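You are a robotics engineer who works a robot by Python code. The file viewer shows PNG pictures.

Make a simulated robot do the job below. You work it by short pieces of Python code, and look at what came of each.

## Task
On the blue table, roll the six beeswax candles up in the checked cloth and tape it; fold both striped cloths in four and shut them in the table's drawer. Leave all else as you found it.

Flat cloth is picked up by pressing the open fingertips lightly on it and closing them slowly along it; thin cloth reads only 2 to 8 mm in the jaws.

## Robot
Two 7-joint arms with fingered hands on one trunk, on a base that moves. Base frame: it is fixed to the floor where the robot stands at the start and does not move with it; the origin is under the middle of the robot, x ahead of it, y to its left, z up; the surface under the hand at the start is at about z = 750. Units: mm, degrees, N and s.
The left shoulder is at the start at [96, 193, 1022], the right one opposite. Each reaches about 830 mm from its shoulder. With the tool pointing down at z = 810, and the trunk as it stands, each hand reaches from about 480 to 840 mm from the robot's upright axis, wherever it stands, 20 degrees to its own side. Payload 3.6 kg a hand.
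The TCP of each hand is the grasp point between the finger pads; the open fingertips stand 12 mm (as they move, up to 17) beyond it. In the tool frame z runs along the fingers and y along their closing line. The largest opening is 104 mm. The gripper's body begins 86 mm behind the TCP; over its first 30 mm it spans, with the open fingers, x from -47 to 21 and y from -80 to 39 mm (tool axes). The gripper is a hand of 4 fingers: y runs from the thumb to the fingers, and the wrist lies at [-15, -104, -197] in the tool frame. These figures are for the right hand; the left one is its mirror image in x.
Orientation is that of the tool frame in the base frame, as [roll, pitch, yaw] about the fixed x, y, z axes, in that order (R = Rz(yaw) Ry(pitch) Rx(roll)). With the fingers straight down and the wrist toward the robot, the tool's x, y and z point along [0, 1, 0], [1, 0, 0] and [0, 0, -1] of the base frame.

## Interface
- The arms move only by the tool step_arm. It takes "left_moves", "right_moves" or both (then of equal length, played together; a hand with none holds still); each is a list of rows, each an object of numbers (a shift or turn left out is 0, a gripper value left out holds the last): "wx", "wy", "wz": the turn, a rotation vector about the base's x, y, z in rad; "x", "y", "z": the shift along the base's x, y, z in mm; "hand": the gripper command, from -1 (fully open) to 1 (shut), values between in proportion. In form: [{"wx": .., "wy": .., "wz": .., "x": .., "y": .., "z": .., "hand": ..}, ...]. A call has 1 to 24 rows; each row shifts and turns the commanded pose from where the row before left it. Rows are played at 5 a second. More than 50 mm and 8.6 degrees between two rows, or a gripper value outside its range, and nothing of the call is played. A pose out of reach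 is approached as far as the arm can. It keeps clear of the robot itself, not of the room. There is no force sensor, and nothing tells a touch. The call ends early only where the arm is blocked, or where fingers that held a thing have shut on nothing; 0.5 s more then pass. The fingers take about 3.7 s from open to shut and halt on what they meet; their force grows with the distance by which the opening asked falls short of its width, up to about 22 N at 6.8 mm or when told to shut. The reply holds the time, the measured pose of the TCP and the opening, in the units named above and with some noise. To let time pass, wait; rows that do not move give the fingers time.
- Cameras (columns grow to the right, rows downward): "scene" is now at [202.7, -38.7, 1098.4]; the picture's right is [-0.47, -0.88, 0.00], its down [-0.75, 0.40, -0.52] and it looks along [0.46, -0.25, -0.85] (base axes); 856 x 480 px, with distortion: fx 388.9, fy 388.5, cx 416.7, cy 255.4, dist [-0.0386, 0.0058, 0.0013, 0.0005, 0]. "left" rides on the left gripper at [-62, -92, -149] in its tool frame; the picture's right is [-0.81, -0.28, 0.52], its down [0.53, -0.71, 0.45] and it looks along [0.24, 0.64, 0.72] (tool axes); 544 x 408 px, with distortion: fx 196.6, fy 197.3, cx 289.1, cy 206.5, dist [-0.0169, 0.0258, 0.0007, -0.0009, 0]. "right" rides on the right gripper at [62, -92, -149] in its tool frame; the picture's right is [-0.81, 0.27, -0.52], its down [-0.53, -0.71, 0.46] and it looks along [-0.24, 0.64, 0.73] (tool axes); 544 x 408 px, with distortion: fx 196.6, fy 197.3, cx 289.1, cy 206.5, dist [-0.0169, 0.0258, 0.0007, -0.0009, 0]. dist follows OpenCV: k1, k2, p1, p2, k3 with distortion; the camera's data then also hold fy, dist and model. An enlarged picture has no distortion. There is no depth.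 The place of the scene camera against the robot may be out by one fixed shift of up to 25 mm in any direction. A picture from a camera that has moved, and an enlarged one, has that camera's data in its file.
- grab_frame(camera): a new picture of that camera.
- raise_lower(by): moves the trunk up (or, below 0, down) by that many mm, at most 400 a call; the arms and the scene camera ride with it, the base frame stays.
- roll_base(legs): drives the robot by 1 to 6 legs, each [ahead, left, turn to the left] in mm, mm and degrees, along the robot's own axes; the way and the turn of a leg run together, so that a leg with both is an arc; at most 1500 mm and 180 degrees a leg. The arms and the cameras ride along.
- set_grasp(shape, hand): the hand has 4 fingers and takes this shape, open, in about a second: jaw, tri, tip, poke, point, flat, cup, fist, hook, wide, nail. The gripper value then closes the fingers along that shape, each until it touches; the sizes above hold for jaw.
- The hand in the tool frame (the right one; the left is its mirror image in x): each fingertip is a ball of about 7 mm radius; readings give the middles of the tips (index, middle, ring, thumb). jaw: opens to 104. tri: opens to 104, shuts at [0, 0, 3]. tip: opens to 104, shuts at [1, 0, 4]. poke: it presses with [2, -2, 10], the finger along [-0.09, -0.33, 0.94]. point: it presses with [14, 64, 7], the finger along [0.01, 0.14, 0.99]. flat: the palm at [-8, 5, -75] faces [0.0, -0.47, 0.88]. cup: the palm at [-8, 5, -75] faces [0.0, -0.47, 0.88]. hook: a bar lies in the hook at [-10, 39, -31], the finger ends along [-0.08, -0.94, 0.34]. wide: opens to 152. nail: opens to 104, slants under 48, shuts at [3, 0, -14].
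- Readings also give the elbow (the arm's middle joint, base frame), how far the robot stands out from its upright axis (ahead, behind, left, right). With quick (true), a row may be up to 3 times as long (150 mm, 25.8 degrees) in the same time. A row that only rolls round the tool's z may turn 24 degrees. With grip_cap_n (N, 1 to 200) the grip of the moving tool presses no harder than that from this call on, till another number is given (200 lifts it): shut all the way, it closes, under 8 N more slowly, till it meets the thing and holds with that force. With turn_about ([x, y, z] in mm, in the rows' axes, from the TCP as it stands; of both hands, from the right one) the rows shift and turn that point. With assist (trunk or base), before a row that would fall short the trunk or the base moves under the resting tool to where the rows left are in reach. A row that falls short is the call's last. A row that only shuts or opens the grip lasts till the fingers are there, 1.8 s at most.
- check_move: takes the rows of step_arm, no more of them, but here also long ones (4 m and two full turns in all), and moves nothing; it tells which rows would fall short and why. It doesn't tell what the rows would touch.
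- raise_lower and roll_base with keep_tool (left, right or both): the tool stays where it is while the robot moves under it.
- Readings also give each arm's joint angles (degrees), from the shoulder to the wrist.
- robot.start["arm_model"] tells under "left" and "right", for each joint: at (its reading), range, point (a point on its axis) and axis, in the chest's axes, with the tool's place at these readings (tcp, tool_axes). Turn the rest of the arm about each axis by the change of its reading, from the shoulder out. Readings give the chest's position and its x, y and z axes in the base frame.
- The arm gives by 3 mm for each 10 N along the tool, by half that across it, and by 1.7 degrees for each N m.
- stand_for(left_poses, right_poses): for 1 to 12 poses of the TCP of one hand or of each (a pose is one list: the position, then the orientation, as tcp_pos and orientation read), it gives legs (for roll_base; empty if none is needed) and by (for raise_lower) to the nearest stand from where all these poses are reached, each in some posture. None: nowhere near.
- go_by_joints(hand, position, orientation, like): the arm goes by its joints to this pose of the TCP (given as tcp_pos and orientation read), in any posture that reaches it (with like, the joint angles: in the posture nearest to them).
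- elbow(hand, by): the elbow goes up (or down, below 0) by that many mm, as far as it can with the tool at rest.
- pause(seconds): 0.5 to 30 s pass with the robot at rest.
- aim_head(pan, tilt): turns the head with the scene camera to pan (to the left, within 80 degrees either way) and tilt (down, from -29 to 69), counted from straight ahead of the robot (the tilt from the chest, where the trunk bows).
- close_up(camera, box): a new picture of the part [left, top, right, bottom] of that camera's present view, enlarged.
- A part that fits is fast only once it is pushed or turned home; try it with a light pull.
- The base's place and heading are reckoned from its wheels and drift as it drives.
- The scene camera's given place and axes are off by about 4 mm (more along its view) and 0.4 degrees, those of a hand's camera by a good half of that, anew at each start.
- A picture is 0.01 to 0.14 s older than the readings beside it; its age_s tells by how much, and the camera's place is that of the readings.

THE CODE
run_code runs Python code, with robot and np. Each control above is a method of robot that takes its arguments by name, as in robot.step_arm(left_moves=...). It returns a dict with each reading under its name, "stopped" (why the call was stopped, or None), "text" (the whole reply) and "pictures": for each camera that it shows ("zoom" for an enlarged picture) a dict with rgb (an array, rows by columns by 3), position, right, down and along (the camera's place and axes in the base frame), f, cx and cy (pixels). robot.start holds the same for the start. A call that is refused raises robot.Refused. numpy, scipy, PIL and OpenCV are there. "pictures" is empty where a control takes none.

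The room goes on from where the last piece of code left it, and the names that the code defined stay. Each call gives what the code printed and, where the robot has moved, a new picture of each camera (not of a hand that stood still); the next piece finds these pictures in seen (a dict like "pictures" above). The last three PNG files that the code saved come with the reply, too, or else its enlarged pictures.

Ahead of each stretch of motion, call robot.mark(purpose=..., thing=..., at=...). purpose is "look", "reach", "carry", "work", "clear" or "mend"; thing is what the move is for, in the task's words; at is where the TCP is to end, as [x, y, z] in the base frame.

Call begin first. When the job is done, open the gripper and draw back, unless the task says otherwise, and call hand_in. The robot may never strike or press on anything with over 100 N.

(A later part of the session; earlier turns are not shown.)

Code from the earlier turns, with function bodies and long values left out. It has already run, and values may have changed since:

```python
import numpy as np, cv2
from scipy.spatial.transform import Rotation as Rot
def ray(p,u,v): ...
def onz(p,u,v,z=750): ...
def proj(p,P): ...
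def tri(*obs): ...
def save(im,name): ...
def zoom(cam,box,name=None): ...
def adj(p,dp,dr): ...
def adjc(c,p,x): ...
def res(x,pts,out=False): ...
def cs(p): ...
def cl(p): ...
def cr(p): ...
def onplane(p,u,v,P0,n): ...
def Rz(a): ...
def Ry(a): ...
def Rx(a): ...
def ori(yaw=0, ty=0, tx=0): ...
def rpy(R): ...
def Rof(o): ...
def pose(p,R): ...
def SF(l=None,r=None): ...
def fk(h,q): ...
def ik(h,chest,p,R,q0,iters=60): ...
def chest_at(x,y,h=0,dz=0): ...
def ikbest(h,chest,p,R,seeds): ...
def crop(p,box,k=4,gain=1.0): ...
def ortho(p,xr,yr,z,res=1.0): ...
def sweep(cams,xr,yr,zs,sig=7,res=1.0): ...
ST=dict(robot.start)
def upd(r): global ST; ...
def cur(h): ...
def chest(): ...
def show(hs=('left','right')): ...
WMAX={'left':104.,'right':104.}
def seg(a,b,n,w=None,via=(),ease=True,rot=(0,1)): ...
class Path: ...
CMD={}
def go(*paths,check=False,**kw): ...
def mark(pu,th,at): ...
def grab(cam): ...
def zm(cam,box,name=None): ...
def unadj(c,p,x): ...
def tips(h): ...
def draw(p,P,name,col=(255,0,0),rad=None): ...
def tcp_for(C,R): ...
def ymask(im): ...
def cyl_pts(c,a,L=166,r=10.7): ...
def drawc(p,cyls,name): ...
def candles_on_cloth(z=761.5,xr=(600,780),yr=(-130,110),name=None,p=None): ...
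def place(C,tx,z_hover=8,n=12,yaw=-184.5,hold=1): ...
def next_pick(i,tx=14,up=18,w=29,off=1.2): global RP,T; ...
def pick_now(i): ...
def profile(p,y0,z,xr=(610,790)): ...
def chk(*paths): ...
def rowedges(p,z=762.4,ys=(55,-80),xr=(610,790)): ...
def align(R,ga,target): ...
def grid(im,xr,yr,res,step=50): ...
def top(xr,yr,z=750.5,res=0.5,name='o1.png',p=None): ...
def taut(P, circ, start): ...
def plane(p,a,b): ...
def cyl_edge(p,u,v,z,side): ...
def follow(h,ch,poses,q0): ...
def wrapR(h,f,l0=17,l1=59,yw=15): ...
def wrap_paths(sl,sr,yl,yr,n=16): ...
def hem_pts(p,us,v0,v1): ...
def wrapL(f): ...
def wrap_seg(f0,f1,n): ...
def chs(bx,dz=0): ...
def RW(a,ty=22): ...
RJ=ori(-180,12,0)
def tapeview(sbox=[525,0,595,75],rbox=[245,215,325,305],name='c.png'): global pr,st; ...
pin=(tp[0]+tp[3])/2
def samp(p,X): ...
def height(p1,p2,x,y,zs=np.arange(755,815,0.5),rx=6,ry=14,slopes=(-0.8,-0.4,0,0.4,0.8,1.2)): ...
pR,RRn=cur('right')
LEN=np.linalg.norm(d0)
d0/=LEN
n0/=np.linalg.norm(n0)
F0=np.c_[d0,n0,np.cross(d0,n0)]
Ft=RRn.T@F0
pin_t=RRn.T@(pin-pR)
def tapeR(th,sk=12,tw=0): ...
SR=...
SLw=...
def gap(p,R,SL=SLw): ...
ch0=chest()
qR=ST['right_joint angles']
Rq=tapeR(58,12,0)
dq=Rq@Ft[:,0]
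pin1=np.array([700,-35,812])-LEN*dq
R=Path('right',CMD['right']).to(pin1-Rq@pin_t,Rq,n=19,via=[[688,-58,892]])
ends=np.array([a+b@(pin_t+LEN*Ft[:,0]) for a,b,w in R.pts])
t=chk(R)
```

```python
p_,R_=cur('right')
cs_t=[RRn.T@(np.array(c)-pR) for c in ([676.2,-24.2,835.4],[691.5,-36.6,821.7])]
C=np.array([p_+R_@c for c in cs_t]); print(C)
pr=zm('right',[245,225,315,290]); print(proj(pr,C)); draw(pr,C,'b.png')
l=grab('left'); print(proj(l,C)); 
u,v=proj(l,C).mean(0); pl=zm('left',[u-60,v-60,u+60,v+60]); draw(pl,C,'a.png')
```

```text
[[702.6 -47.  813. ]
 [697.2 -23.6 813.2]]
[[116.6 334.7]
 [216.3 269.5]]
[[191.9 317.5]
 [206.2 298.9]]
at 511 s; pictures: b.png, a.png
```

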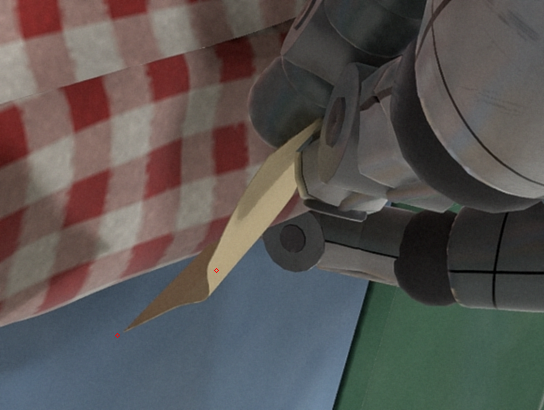

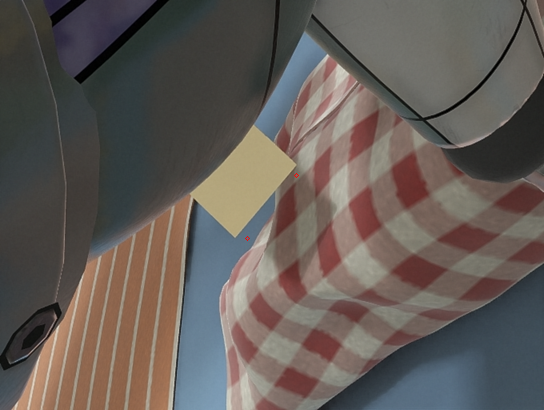

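```python
mark('work','tape',[641,-49,795])
def pinpose(x,y,z,R_=None):
    R_=Rq if R_ is None else R_; return np.array([x,y,z])-R_@pin_t
R=Path('right',CMD['right']).to(pinpose(650,-45.6,821),Rq,n=3).to(pinpose(644,-47,803),Rq,n=4)
t=chk(R)
if 'every row' in t:
    ok=go(R)
    if not ok: CMD['right']=cur('right')
show(); print(tips('right'),ST['right_fingertips'])
pr=zm('right',[235,215,325,300],'b.png'); pl=zm('left',[150,250,290,370],'a.png')
```

```text
every row is in reach
right fingertips at the last pose, as now bent (base frame): [[639.0, -50.0, 800.0], [601.0, -57.0, 850.0], [604.0, -49.0, 866.0], [646.0, -45.0, 809.0]]
t 513.2 stopped None base [208.3, -12.9, -0.3] chest [287.9, -15.1, 1034.2]
  left [673.9, 39.6, 767.3] [-179.8, -12.2, -89.8] w 82.7 q [114.7, 26.4, -82.3, 82.7, 116.1, -102.0, -123.8] el [592.0, 289.0, 965.0]
  right [638.6, -49.1, 804.7] [-149.3, 38.9, -120.4] w 0.0 q [122.4, 52.6, -93.5, 138.4, 69.6, -50.0, -60.8] el [514.0, -439.0, 1004.0]
[[638.9 -50.7 800.4]
 [601.1 -56.8 850.8]
 [603.2 -49.1 865.7]
 [646.2 -45.2 809.7]] [[3.6, 0.4, 2.8], [-9.0, -2.1, -59.2], [-24.4, -3.7, -66.1], [-8.8, -3.6, 2.9]]
at 513 s; pictures: scene, right, b.png, a.png
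```

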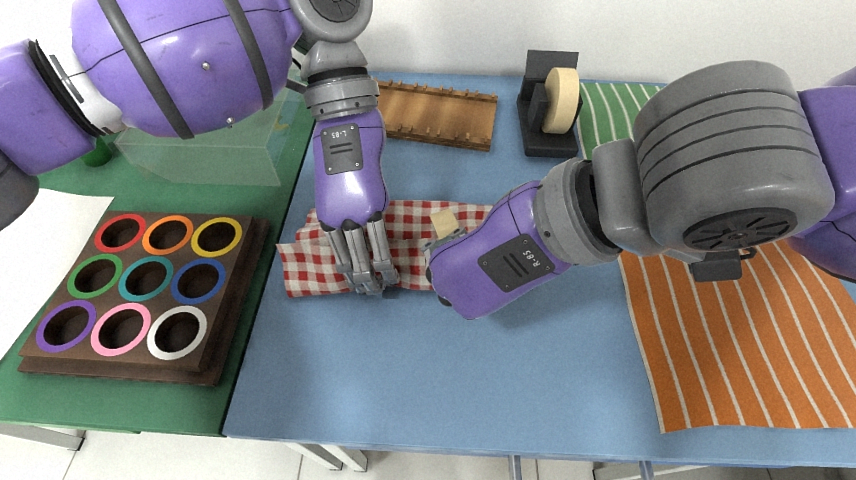

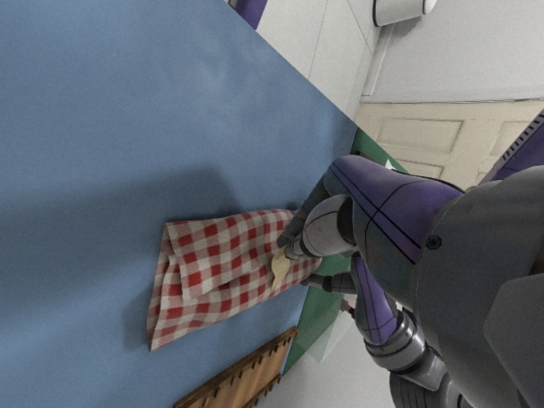

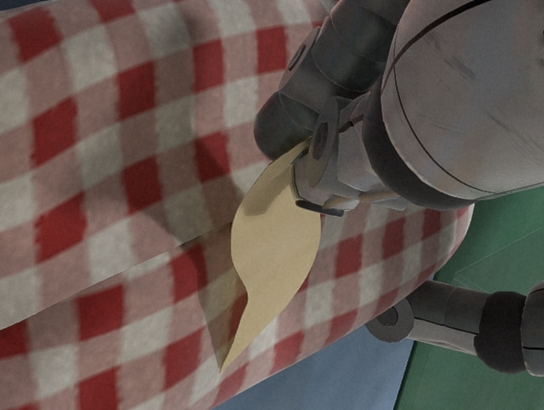

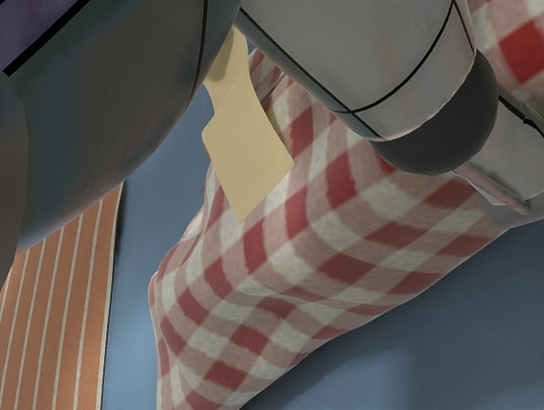

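```python
print(tri((pr,221,371),(pl,241,222)))
ps=zm('scene',[400,190,490,260],'c.png')
pl0=pl
R=Path('right',CMD['right']).to(pinpose(643,-47.5,791),Rq,n=3)
ok=go(R)
if not ok: CMD['right']=cur('right')
show(['right']); print(tips('right'),ST['right_fingertips'])
pr=zm('right',[235,215,325,300],'b.png'); pl=zm('left',[150,250,290,370],'a.png'); ps=zm('scene',[400,190,490,260],'c.png')
```

```text
(array([700.2, -47.5, 795. ]), [0.8, 0.8])
t 514.1 stopped None base [208.3, -12.9, -0.3] chest [287.9, -15.1, 1034.2]
  right [638.3, -49.4, 792.4] [-149.2, 38.9, -120.4] w 0.0 q [120.6, 52.5, -94.4, 138.0, 67.1, -49.3, -60.7] el [514.0, -439.0, 997.0]
[[638.7 -51.  788.1]
 [600.8 -57.1 838.5]
 [602.8 -49.3 853.4]
 [645.9 -45.5 797.4]] [[3.6, 0.4, 2.8], [-9.0, -2.1, -59.2], [-24.4, -3.7, -66.1], [-8.8, -3.6, 2.9]]
at 514 s; pictures: scene, right, b.png, a.png, c.png
```

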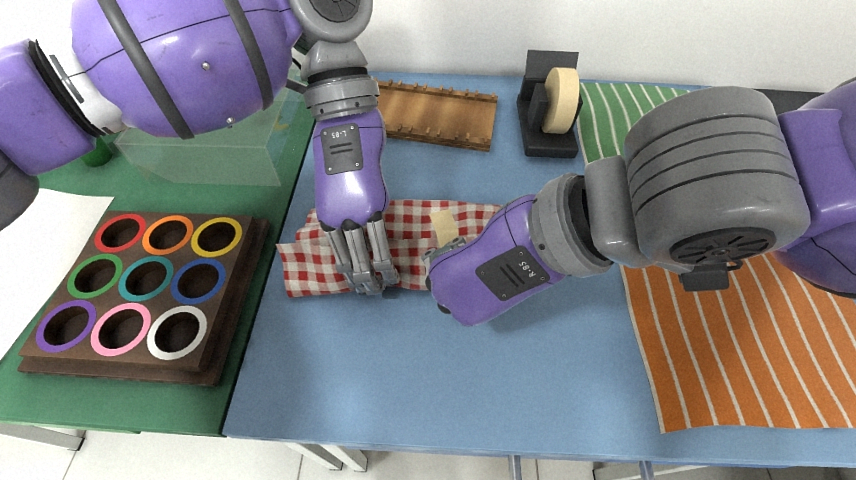

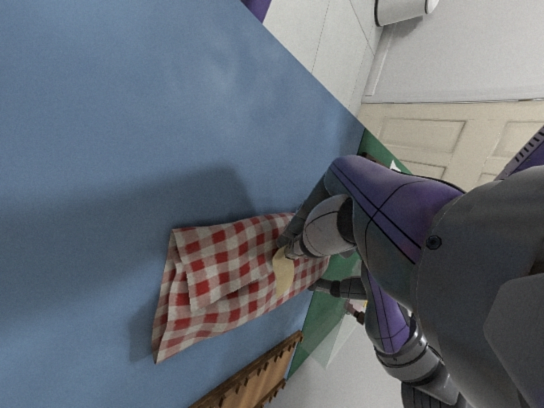

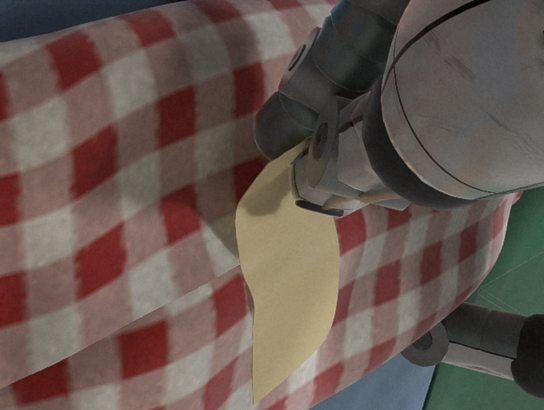

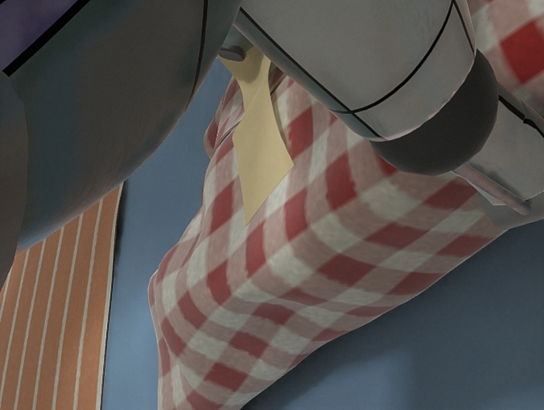

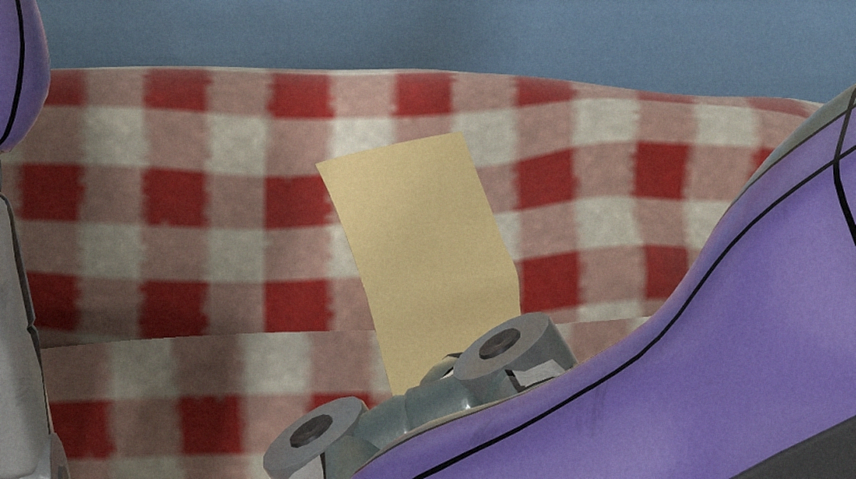

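```python
zt=Rq[:,2]
R=Path('right',CMD['right']).hold(1,5).hold(1,9).hold(1,11)
R.by(-zt*12+[-6,0,-2],n=3,w=11).by([-2,-6,22],n=3,w=11)
ok=go(R)
if not ok: CMD['right']=cur('right')
show(['right']); print(tips('right'),ST['right_fingertips'])
pr=zm('right',[205,205,325,320],'b.png'); pl=zm('left',[150,230,290,350],'a.png'); ps=zm('scene',[400,190,500,290],'c.png')
```

```text
t 517.1 stopped None base [208.3, -12.9, -0.3] chest [288.0, -15.1, 1033.8]
  right [621.3, -58.0, 819.7] [-149.3, 38.9, -120.4] w 7.4 q [125.3, 55.4, -93.3, 142.6, 71.7, -50.9, -59.4] el [503.0, -449.0, 1015.0]
[[617.7 -49.9 813.2]
 [592.8 -65.4 859.2]
 [594.7 -57.5 875.4]
 [629.9 -64.4 821.9]] [[0.1, 10.4, 3.5], [-8.6, -4.5, -48.3], [-24.8, -6.4, -56.1], [-0.5, -10.4, 3.3]]
at 517 s; pictures: scene, right, b.png, a.png, c.png
```

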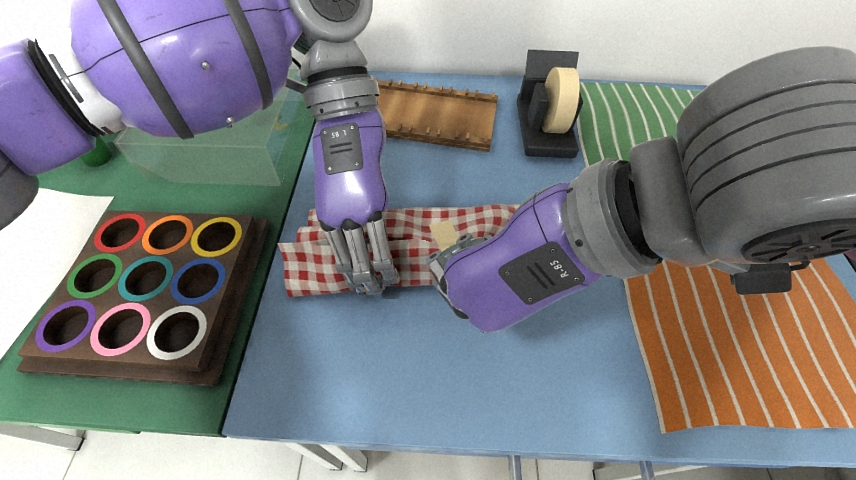

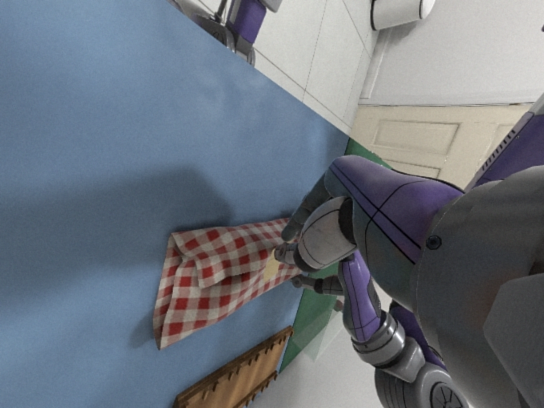

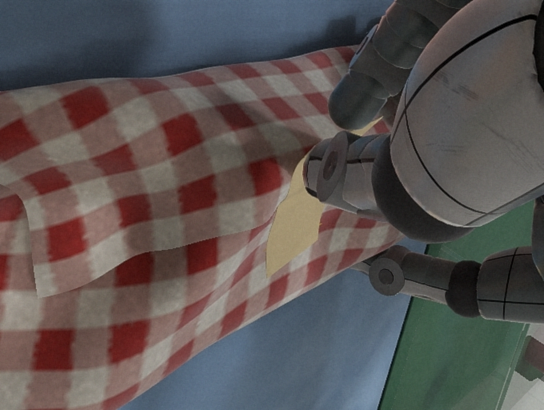

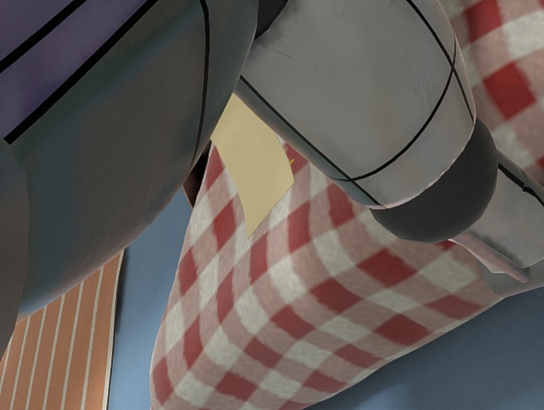

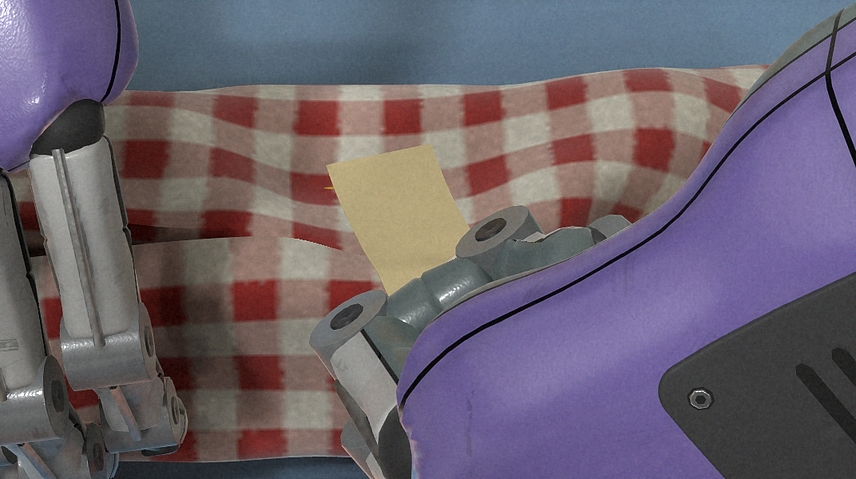

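```python
pr=zm('right',[255,220,315,280],'b.png'); pl=zm('left',[170,220,260,310],'a.png')
print(tri((pr,130,381),(pl,250,285)))
tp=tips('right'); print(proj(pr,tp),proj(pl,tp))
```

```text
(array([671.1, -51.4, 794.8]), [2.1, 2.1])
[[294.8 111.2]
 [560.8  98.4]
 [718.5 161.3]
 [256.3 238.1]] [[ 175.    76.8]
 [ -46.4  -16.8]
 [-118.6  -53.3]
 [ 106.6  143.5]]
at 517 s; pictures: b.png, a.png
```

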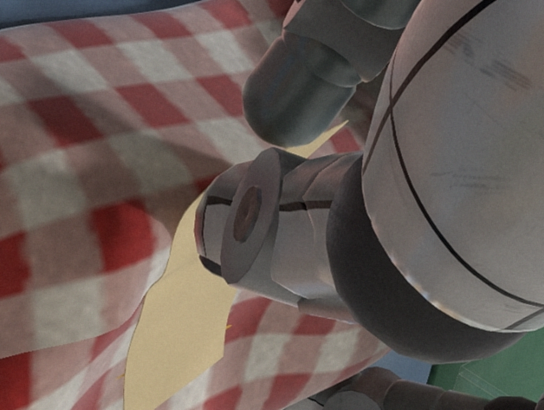

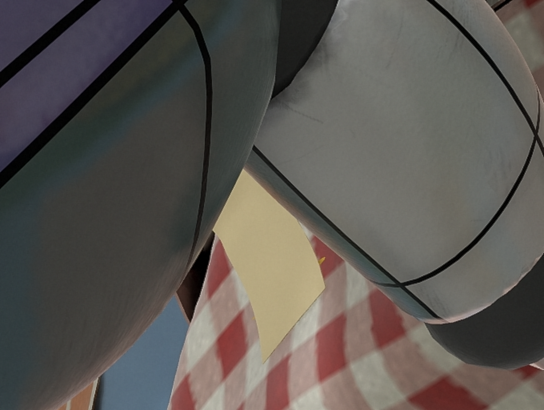

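```python
R=Path('right',CMD['right']).by([2,0,-8],n=2,w=22).hold(3,22)
ok=go(R)
if not ok: CMD['right']=cur('right')
show(['right']); print(tips('right'),ST['right_fingertips'])
pr=zm('right',[240,205,330,295],'b.png'); pl=zm('left',[170,220,260,310],'a.png'); ps=zm('scene',[400,190,500,290],'c.png')
```

```text
t 518.3 stopped None base [208.3, -12.9, -0.3] chest [288.0, -15.1, 1033.8]
  right [623.7, -58.2, 812.1] [-149.2, 38.9, -120.4] w 23.0 q [124.1, 55.3, -93.8, 142.0, 70.2, -50.3, -59.8] el [503.0, -449.0, 1010.0]
[[615.5 -44.7 802.9]
 [596.  -64.9 851. ]
 [598.2 -57.4 867.5]
 [637.  -70.5 817.4]] [[-0.1, 18.0, 3.1], [-9.0, -4.3, -47.2], [-25.3, -6.8, -55.1], [-0.3, -18.6, 3.4]]
at 518 s; pictures: scene, right, b.png, a.png, c.png
```

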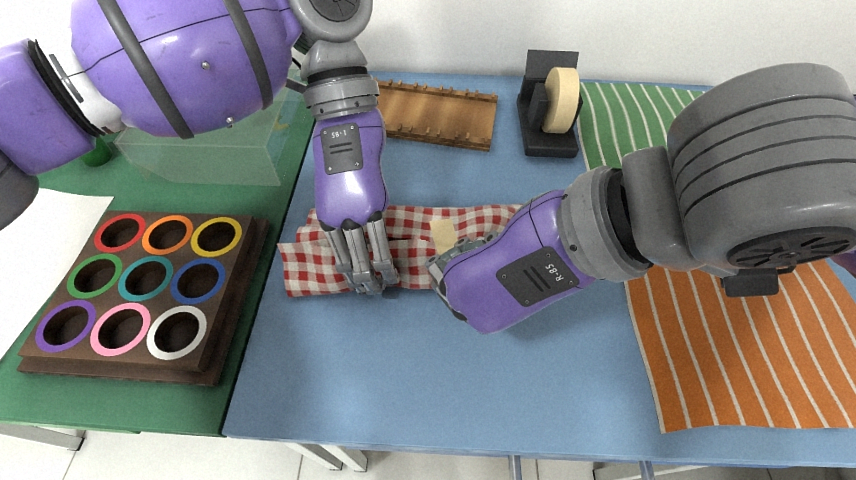

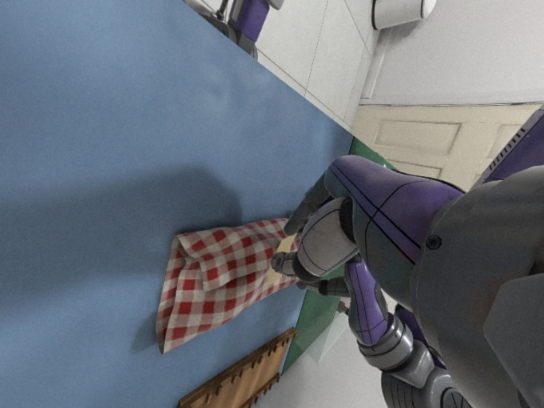

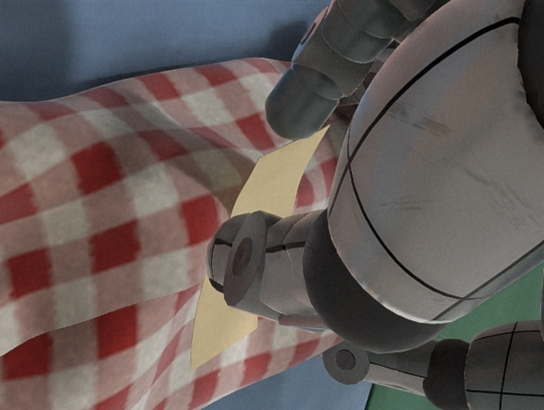

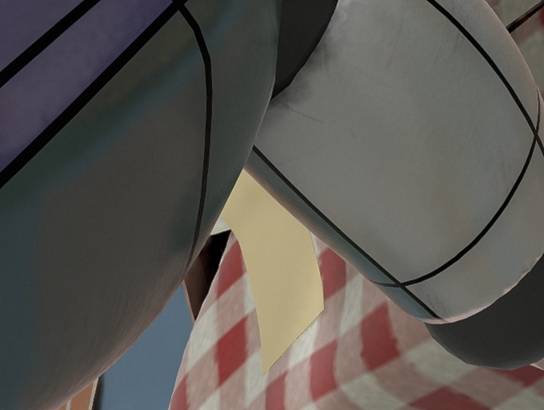

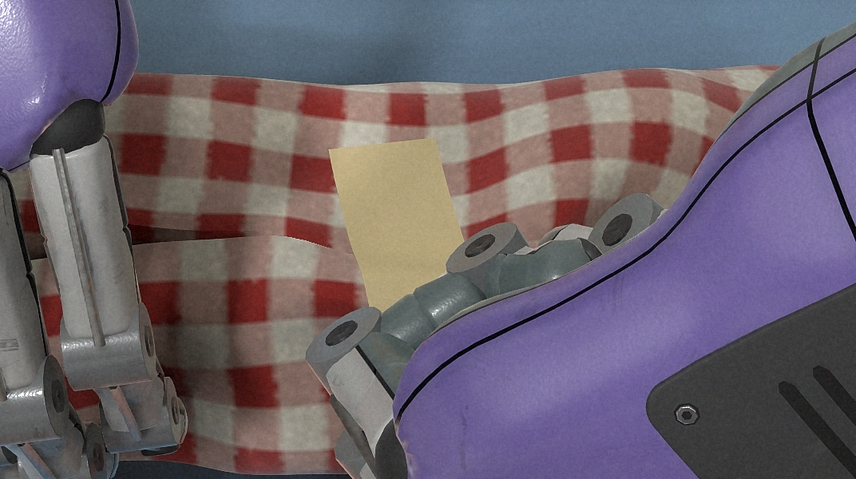

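```python
RP_=ori(100,-18,0)
R=Path('right',CMD['right']).by([-9,-3,3],n=2,w=22)
ok=go(R)
pr=zm('right',[240,205,330,295],'b.png'); ps=zm('scene',[400,190,500,290],'c.png')
print(tips('right'))
```

```text
[[607.9 -47.  806.2]
 [588.4 -67.2 854.3]
 [590.6 -59.7 870.8]
 [629.4 -72.8 820.7]]
at 519 s; pictures: scene, right, b.png, c.png
```

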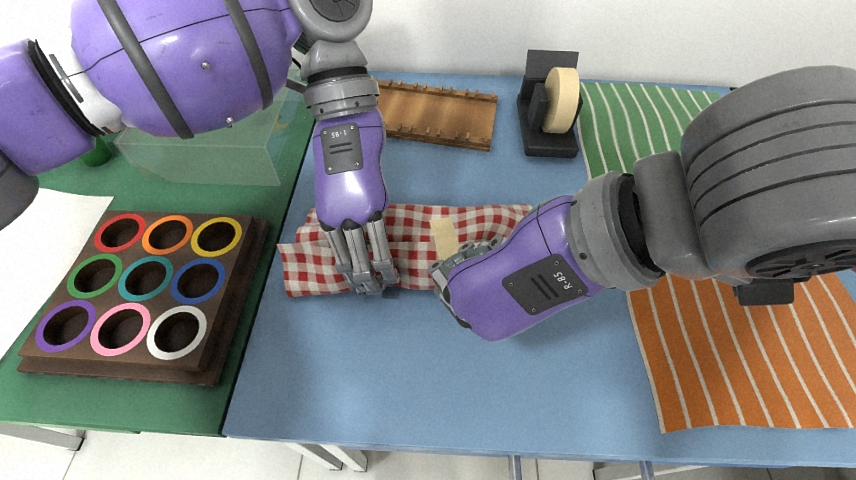

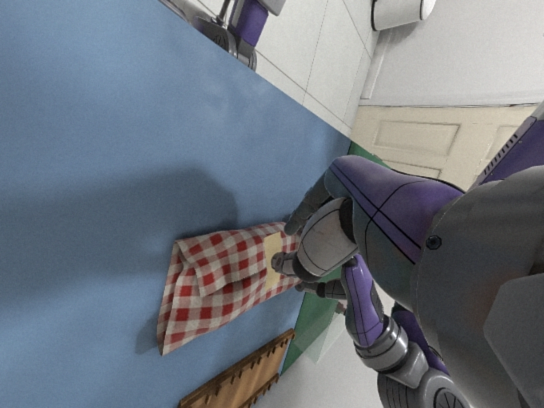

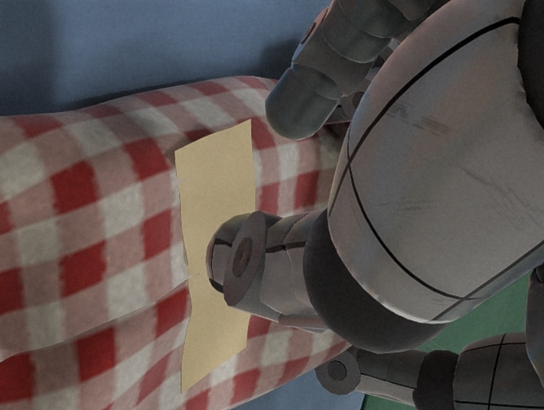

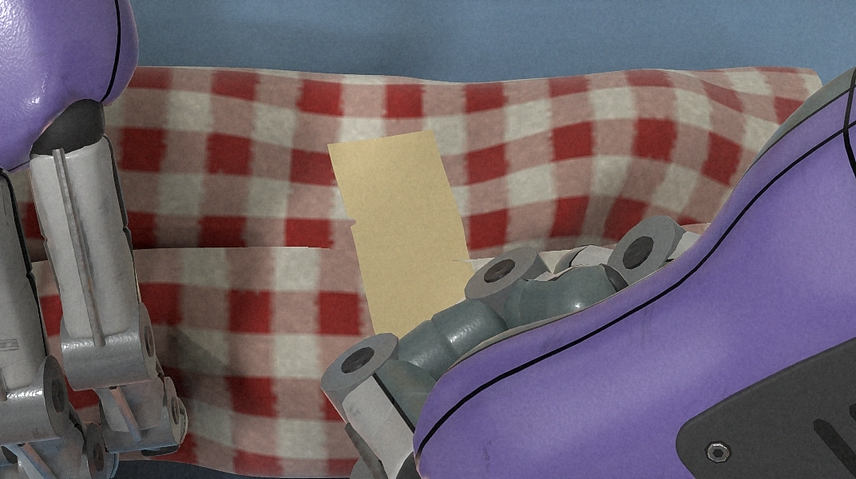

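```python
mark('work','tape',[640,-50,785])
RP_=ori(100,-14,-4)
R=Path('right',CMD['right']).to([634,-56,812],RP_,n=7,via=[[620,-60,824]],w=5)
print(min(gap(a,b) for a,b,w in R.pts))
t=chk(R)
if 'every row' in t:
    ok=go(R)
    if not ok: CMD['right']=cur('right')
show(); print(tips('right'),ST['right_fingertips'])
pr=zm('right',[215,200,335,320],'b.png'); ps=zm('scene',[385,190,505,300],'c.png'); pl=zm('left',[170,220,280,330],'a.png')
```

```text
(np.float64(27.3), 8, 10)
every row is in reach
right fingertips at the last pose, as now bent (base frame): [[631.0, -38.0, 810.0], [632.0, -64.0, 860.0], [646.0, -65.0, 872.0], [638.0, -74.0, 809.0]]
t 521.3 stopped None base [208.3, -12.9, -0.3] chest [288.0, -15.1, 1033.8]
  left [673.9, 39.6, 767.4] [-179.8, -12.2, -89.8] w 82.7 q [114.7, 26.4, -82.2, 82.8, 116.2, -102.0, -123.7] el [592.0, 289.0, 965.0]
  right [633.8, -56.2, 813.0] [176.0, 14.1, -171.1] w 5.1 q [121.8, 54.1, -88.6, 127.2, 95.7, -47.6, -35.2] el [508.0, -444.0, 1004.0]
[[632.2 -47.  809. ]
 [632.3 -64.1 860.6]
 [646.6 -65.  872. ]
 [636.  -65.8 809.4]] [[1.1, 9.0, 4.5], [-9.0, -4.3, -47.2], [-25.3, -6.8, -55.1], [0.2, -10.1, 3.0]]
at 521 s; pictures: scene, right, b.png, c.png, a.png
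```

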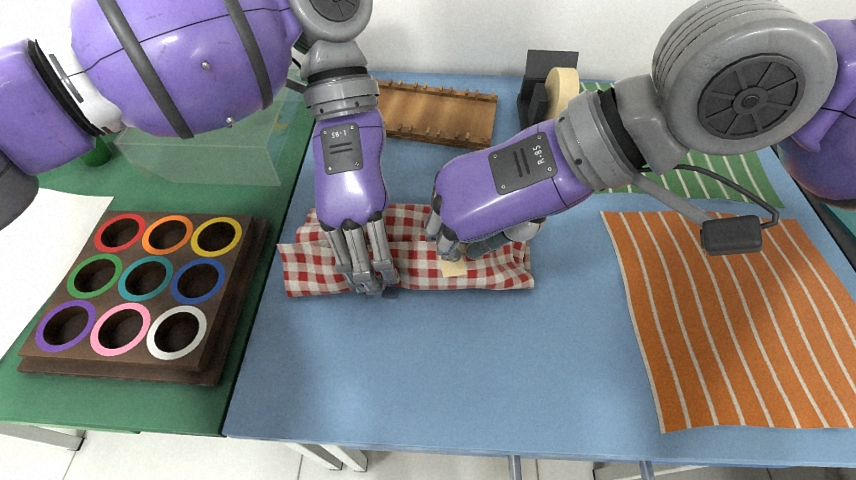

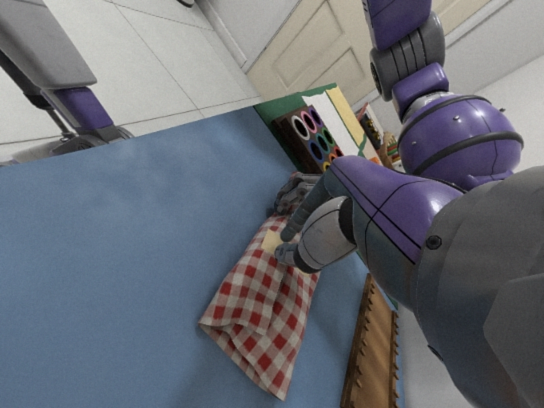

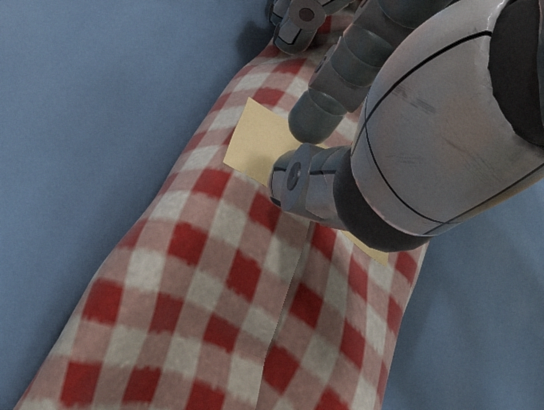

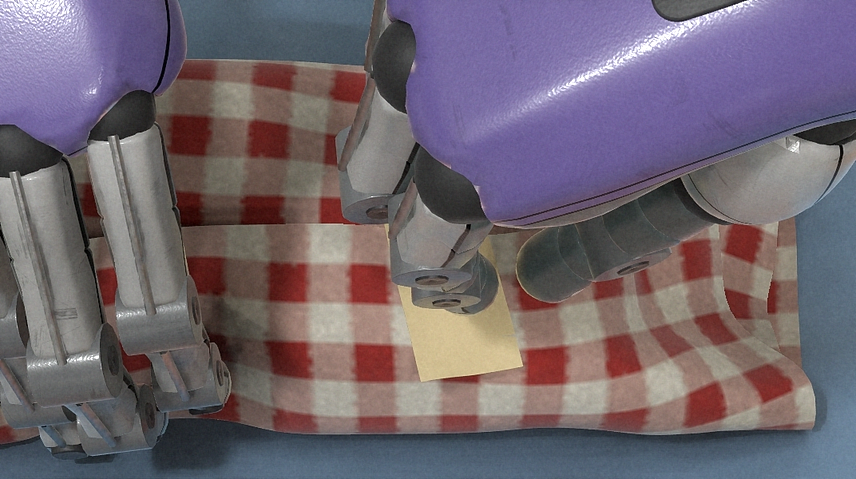

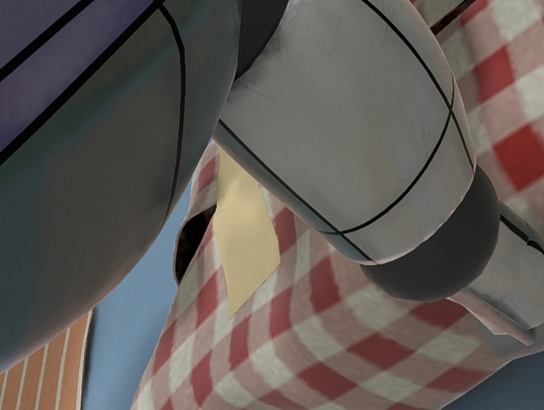

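```python
print('NL',tri((ps,422,381),(pr,249,97)),'NR',tri((ps,523,366),(pr,222,162)))
print('FR',tri((pl,231,318),(pr,388,265)))
fr=tri((pl,231,318),(pr,388,265))[0]
print('FL',onz(pl,280,262,fr[2]))
for y in (-20,-78): print(y,[(x,height(ps,pr,x,y,ry=9)) for x in range(624,665,8)])
```

```text
NL (array([619.7, -37.6, 787.2]), [0.0, 0.0]) NR (array([624.4, -60.8, 785.6]), [0.2, 0.2])
FR (array([692.5, -46.9, 792.4]), [0.7, 0.7])
FL [688.7 -24.8 792.4]
-20 [(624, (0.83, 779.0, 0.8)), (632, (0.89, 785.5, 0.8)), (640, (0.5, 781.0, -0.8)), (648, (0.4, 784.5, -0.4)), (656, (0.51, 755.0, -0.8)), (664, (0.51, 762.5, -0.8))]
-78 [(624, (0.91, 781.5, 0.4)), (632, (0.9, 785.0, 0.4)), (640, (0.9, 755.0, 0.4)), (648, (0.94, 759.0, 0.4)), (656, (0.63, 761.5, -0.8)), (664, (0.76, 784.0, 0))]
at 521 s; pictures: none, as the robot has not moved
```

```python
R=Path('right',CMD['right']).to([638,-46.3,799],RP_,n=2).to([638,-46.3,786],RP_,n=3).hold(2)
print(min(gap(a,b) for a,b,w in R.pts))
ok=go(R); print(ST['right_tcp_pos'],tips('right')[[0,3]],ST['left_width'])
pr=zm('right',[215,200,335,320],'b.png'); ps=zm('scene',[385,190,505,300],'c.png')
```

```text
(np.float64(16.4), 8, 10)
[637.6, -46.4, 786.7] [[636.  -37.2 782.7]
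 [639.8 -56.  783.1]] 82.7
at 523 s; pictures: scene, right, b.png, c.png
```

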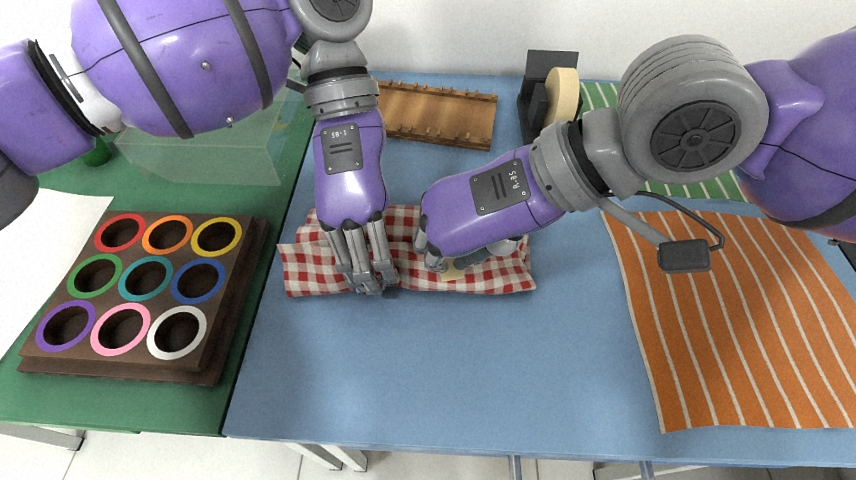

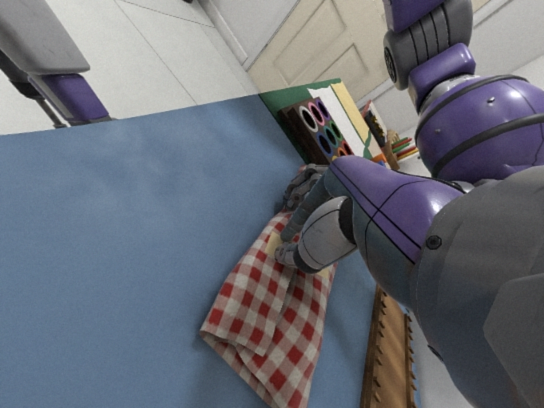

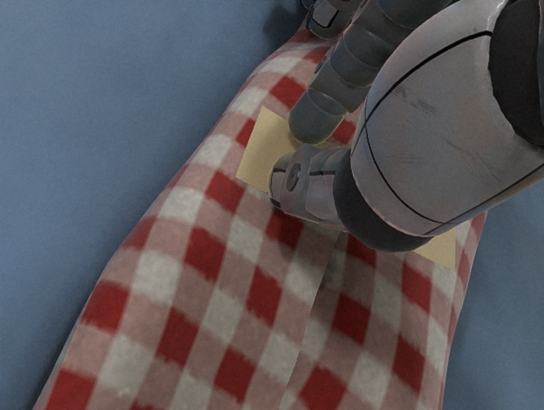

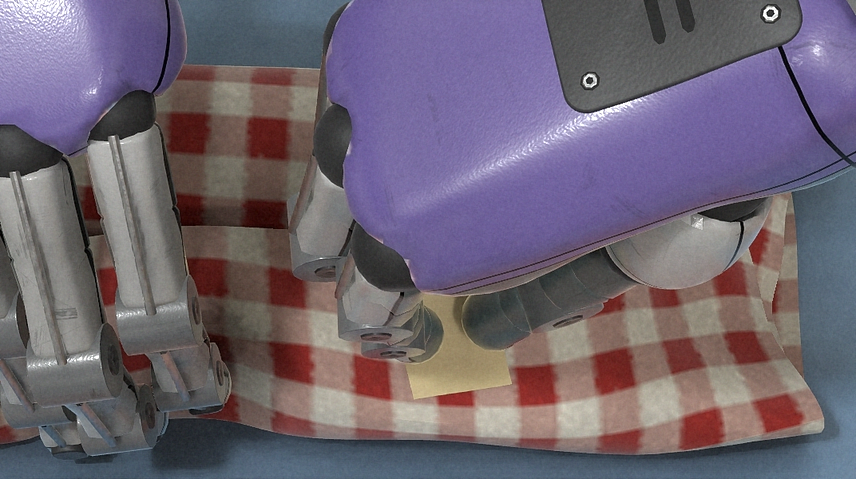

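```python
R=Path('right',CMD['right']).to([638.5,-46.2,783],RP_,n=1).hold(2)
ok=go(R); print(ST['right_tcp_pos'],tips('right')[[0,3]],ST['right_fingertips'],ST['left_width'])
```

```text
[637.7, -46.3, 785.2] [[636.1 -37.1 781.2]
 [639.9 -55.9 781.6]] [[1.1, 9.0, 4.5], [-9.0, -4.3, -47.2], [-25.3, -6.8, -55.1], [0.2, -10.1, 3.0]] 82.7
at 524 s; pictures: scene
```

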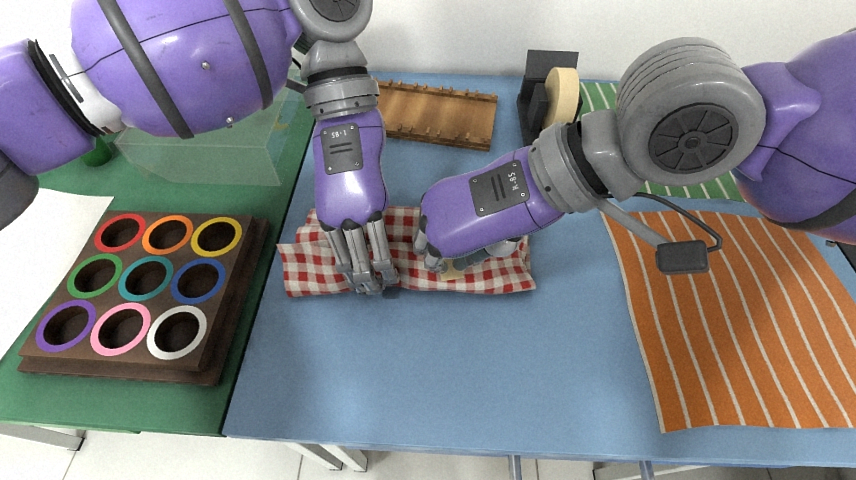

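```python
mark('work','tape',[681,-38,800])
R=Path('right',CMD['right']).to([680,-39,811],RP_,via=[[644,-46,806],[662,-43,814]],n=5).to([680,-39,800],RP_,n=3).hold(2)
print(min(gap(a,b) for a,b,w in R.pts))
if min(gap(a,b) for a,b,w in R.pts)[0]>8:
    ok=go(R); print(ST['right_tcp_pos'],tips('right')[[0,3]],ST['left_width'])
    pr=zm('right',[215,200,335,320],'b.png'); pl=zm('left',[170,220,280,330],'a.png')
```

```text
(np.float64(15.3), 8, 15)
[679.9, -38.9, 803.2] [[678.3 -29.7 799.2]
 [683.4 -49.6 799.8]] 82.7
at 526 s; pictures: scene, right, b.png, a.png
```

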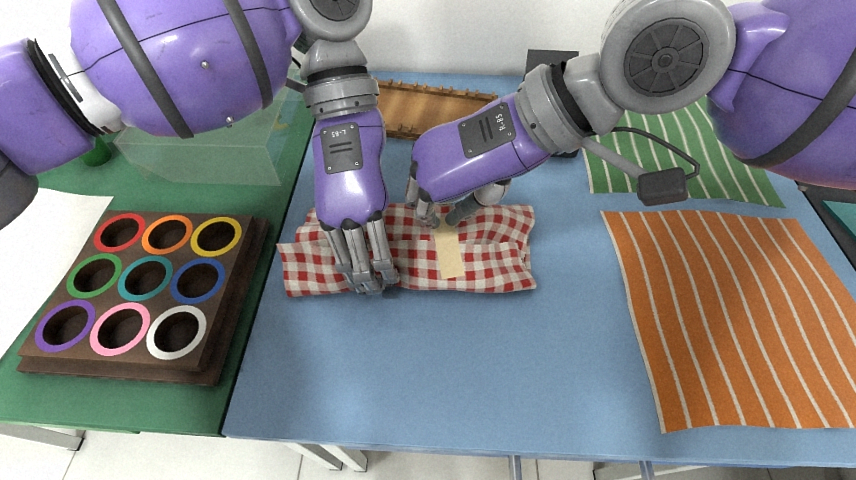

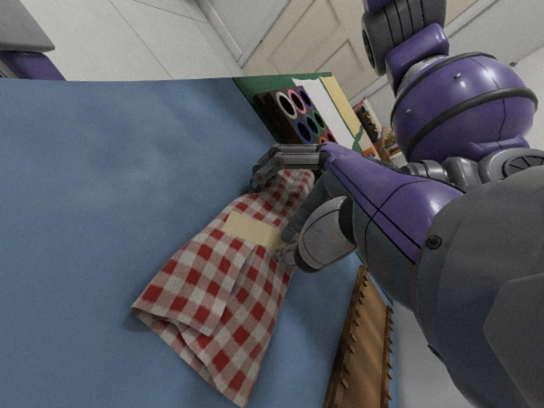

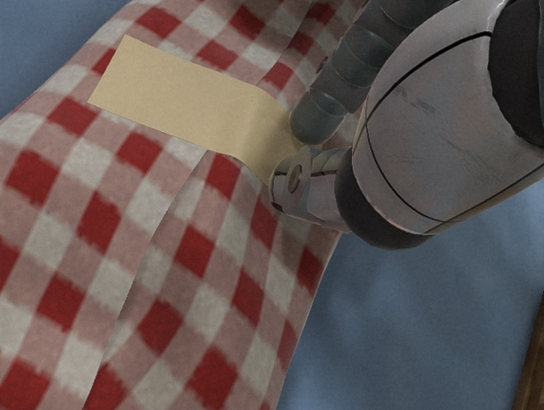

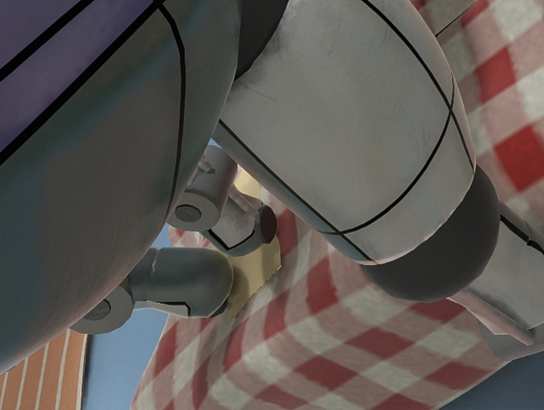

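```python
mark('clear','rolled checked cloth',[674,40,850])
R=Path('right',CMD['right']).to([700,-130,860],ori(92,-6,0),via=[[680,-45,825]],n=6,w=30)
L=Path('left',CMD['left']).hold(2)
for w in (90,95,100,106,112,118): L.add(L.a[0]+[-0.5,0,-0.6],RJ,w)
L.hold(1,122).to([668,42,835],RJ,n=4,w=122)
t=chk(L,R)
if 'every row' in t: go(L,R)
show()
ps=zm('scene',[265,175,555,325],'a.png'); pl=zm('left',[200,130,450,400],'b.png'); pr=zm('right',[170,120,400,350],'c.png')
```

```text
every row is in reach
left fingertips at the last pose, as now bent (base frame): [[617.0, 47.0, 830.0], [618.0, 30.0, 834.0], [622.0, 16.0, 841.0], [719.0, 42.0, 833.0]]
right fingertips at the last pose, as now bent (base frame): [[699.0, -121.0, 857.0], [704.0, -134.0, 908.0], [719.0, -136.0, 918.0], [701.0, -141.0, 858.0]]
t 530.2 stopped None base [208.3, -12.9, -0.3] chest [288.1, -15.1, 1033.5]
  left [667.1, 42.6, 835.6] [-179.7, -12.1, -89.9] w 123.6 q [120.5, 27.7, -78.7, 86.3, 122.2, -106.3, -117.6] el [594.0, 296.0, 995.0]
  right [699.8, -130.1, 860.8] [-180.0, 6.1, -178.1] w 29.6 q [127.8, 55.2, -84.4, 109.0, 112.5, -63.8, -43.9] el [504.0, -448.0, 1028.0]
at 530 s; pictures: scene, right, left, a.png, b.png, c.png
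```

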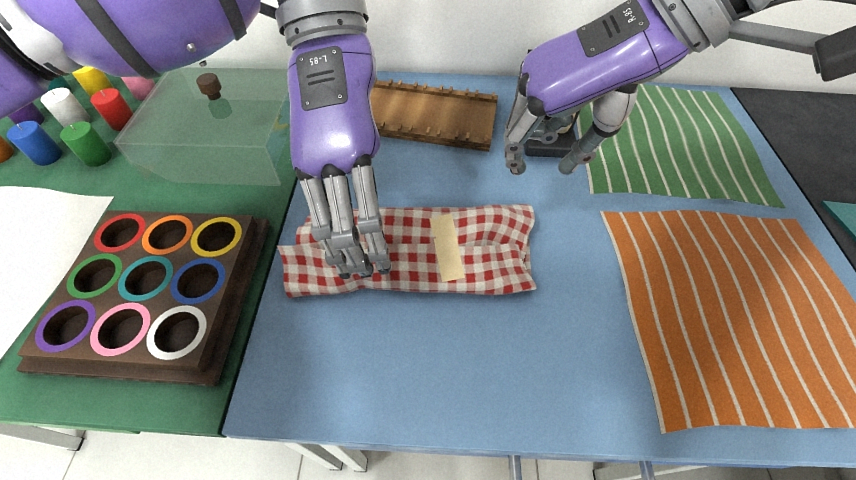

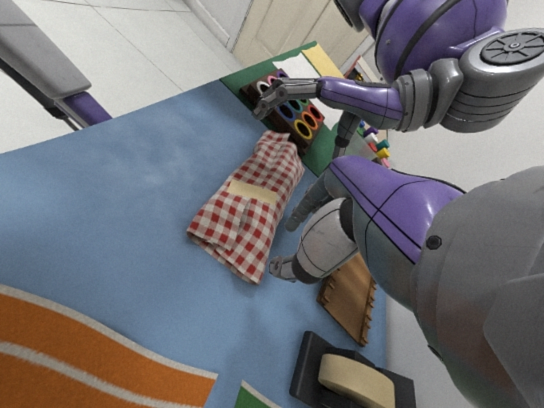

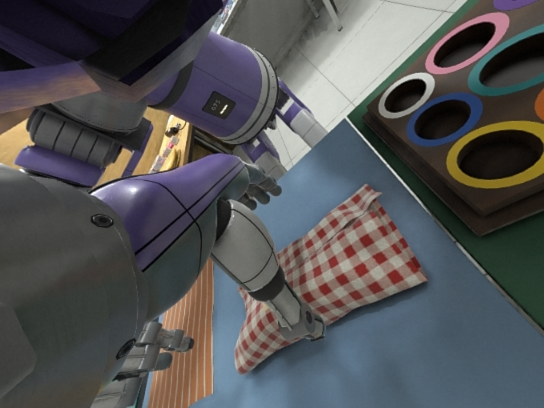

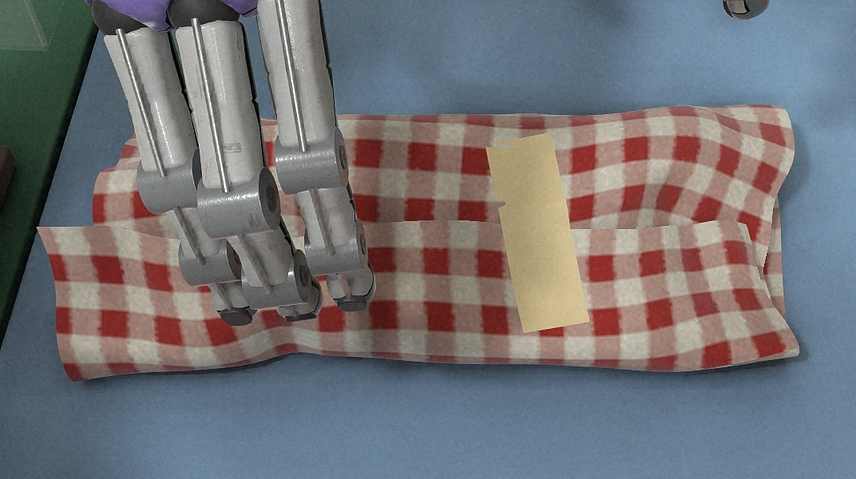

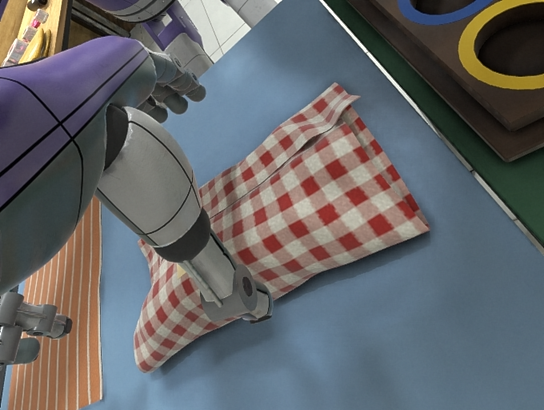

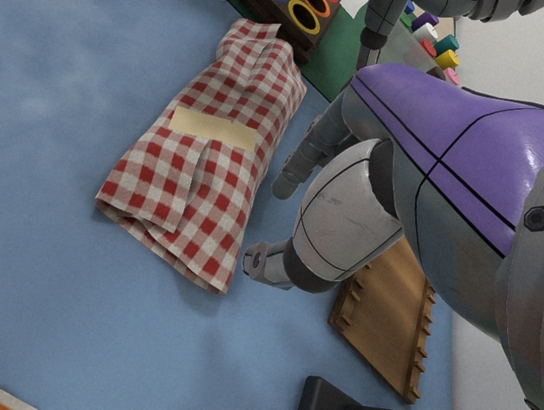

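```python
mark('reach','orange striped cloth',[498,-350,761])
upd(robot.set_grasp(shape='tip',hand='left')); WMAX['left']=104
upd(robot.roll_base(legs=[[-135,-280,0.3]])); show()
CMD['left']=cur('left'); CMD['right']=cur('right')
```

```text
t 538.4 stopped stopped in leg 1: the robot was blocked (the scanner: something stands in the base's way); the commanded pose is now the measured one base [82.1, -275.8, 0.0] chest [160.7, -277.4, 1033.5]
  left [540.0, -219.4, 834.9] [-179.8, -12.1, -89.7] w 92.8 q [120.4, 27.6, -78.7, 86.1, 122.2, -106.3, -117.7] el [466.0, 34.0, 995.0]
  right [572.6, -391.4, 860.8] [180.0, 6.1, -177.9] w 29.6 q [127.8, 55.2, -84.4, 109.0, 112.5, -63.8, -43.9] el [378.0, -710.0, 1028.0]
at 539 s; pictures: scene, right, left
```

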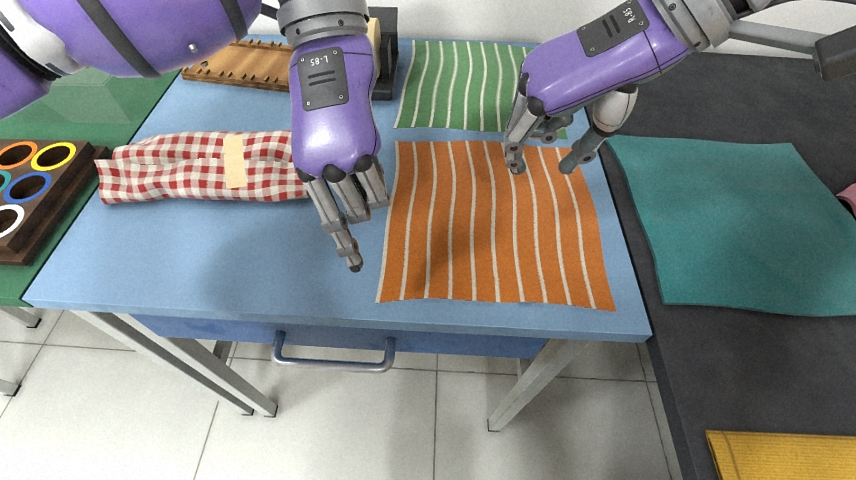

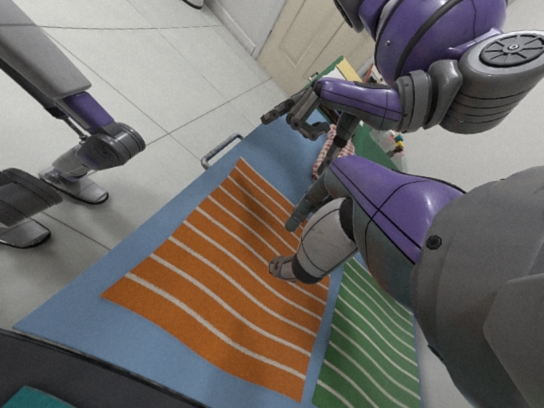

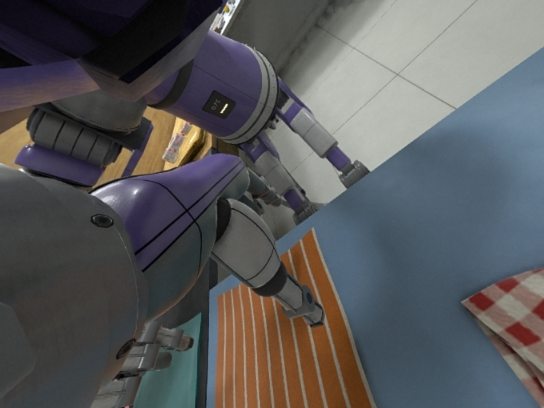

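```python
p=top([430,780],[-530,-190],z=751.5,res=0.6,name='a.png')
s=grab('scene')
print('edge',[onz(s,u,v,750) for u,v in [(23,297),(300,313),(480,325),(651,334)]])
print('orange',[onz(s,u,v,751.5) for u,v in [(376,302),(616,310),(592,147),(396,141),(497,303)]])
```

```text
edge [array([488. , 152.4, 750. ]), array([ 471.7, -153.6,  750. ]), array([ 459.2, -336.6,  750. ]), array([ 449.3, -507.9,  750. ])]
orange [array([ 483.9, -230.9,  751.5]), array([ 475.2, -478.8,  751.5]), array([ 727.5, -518.4,  751.5]), array([ 736.6, -243.5,  751.5]), array([ 483.2, -356.1,  751.5])]
at 542 s; pictures: a.png
```

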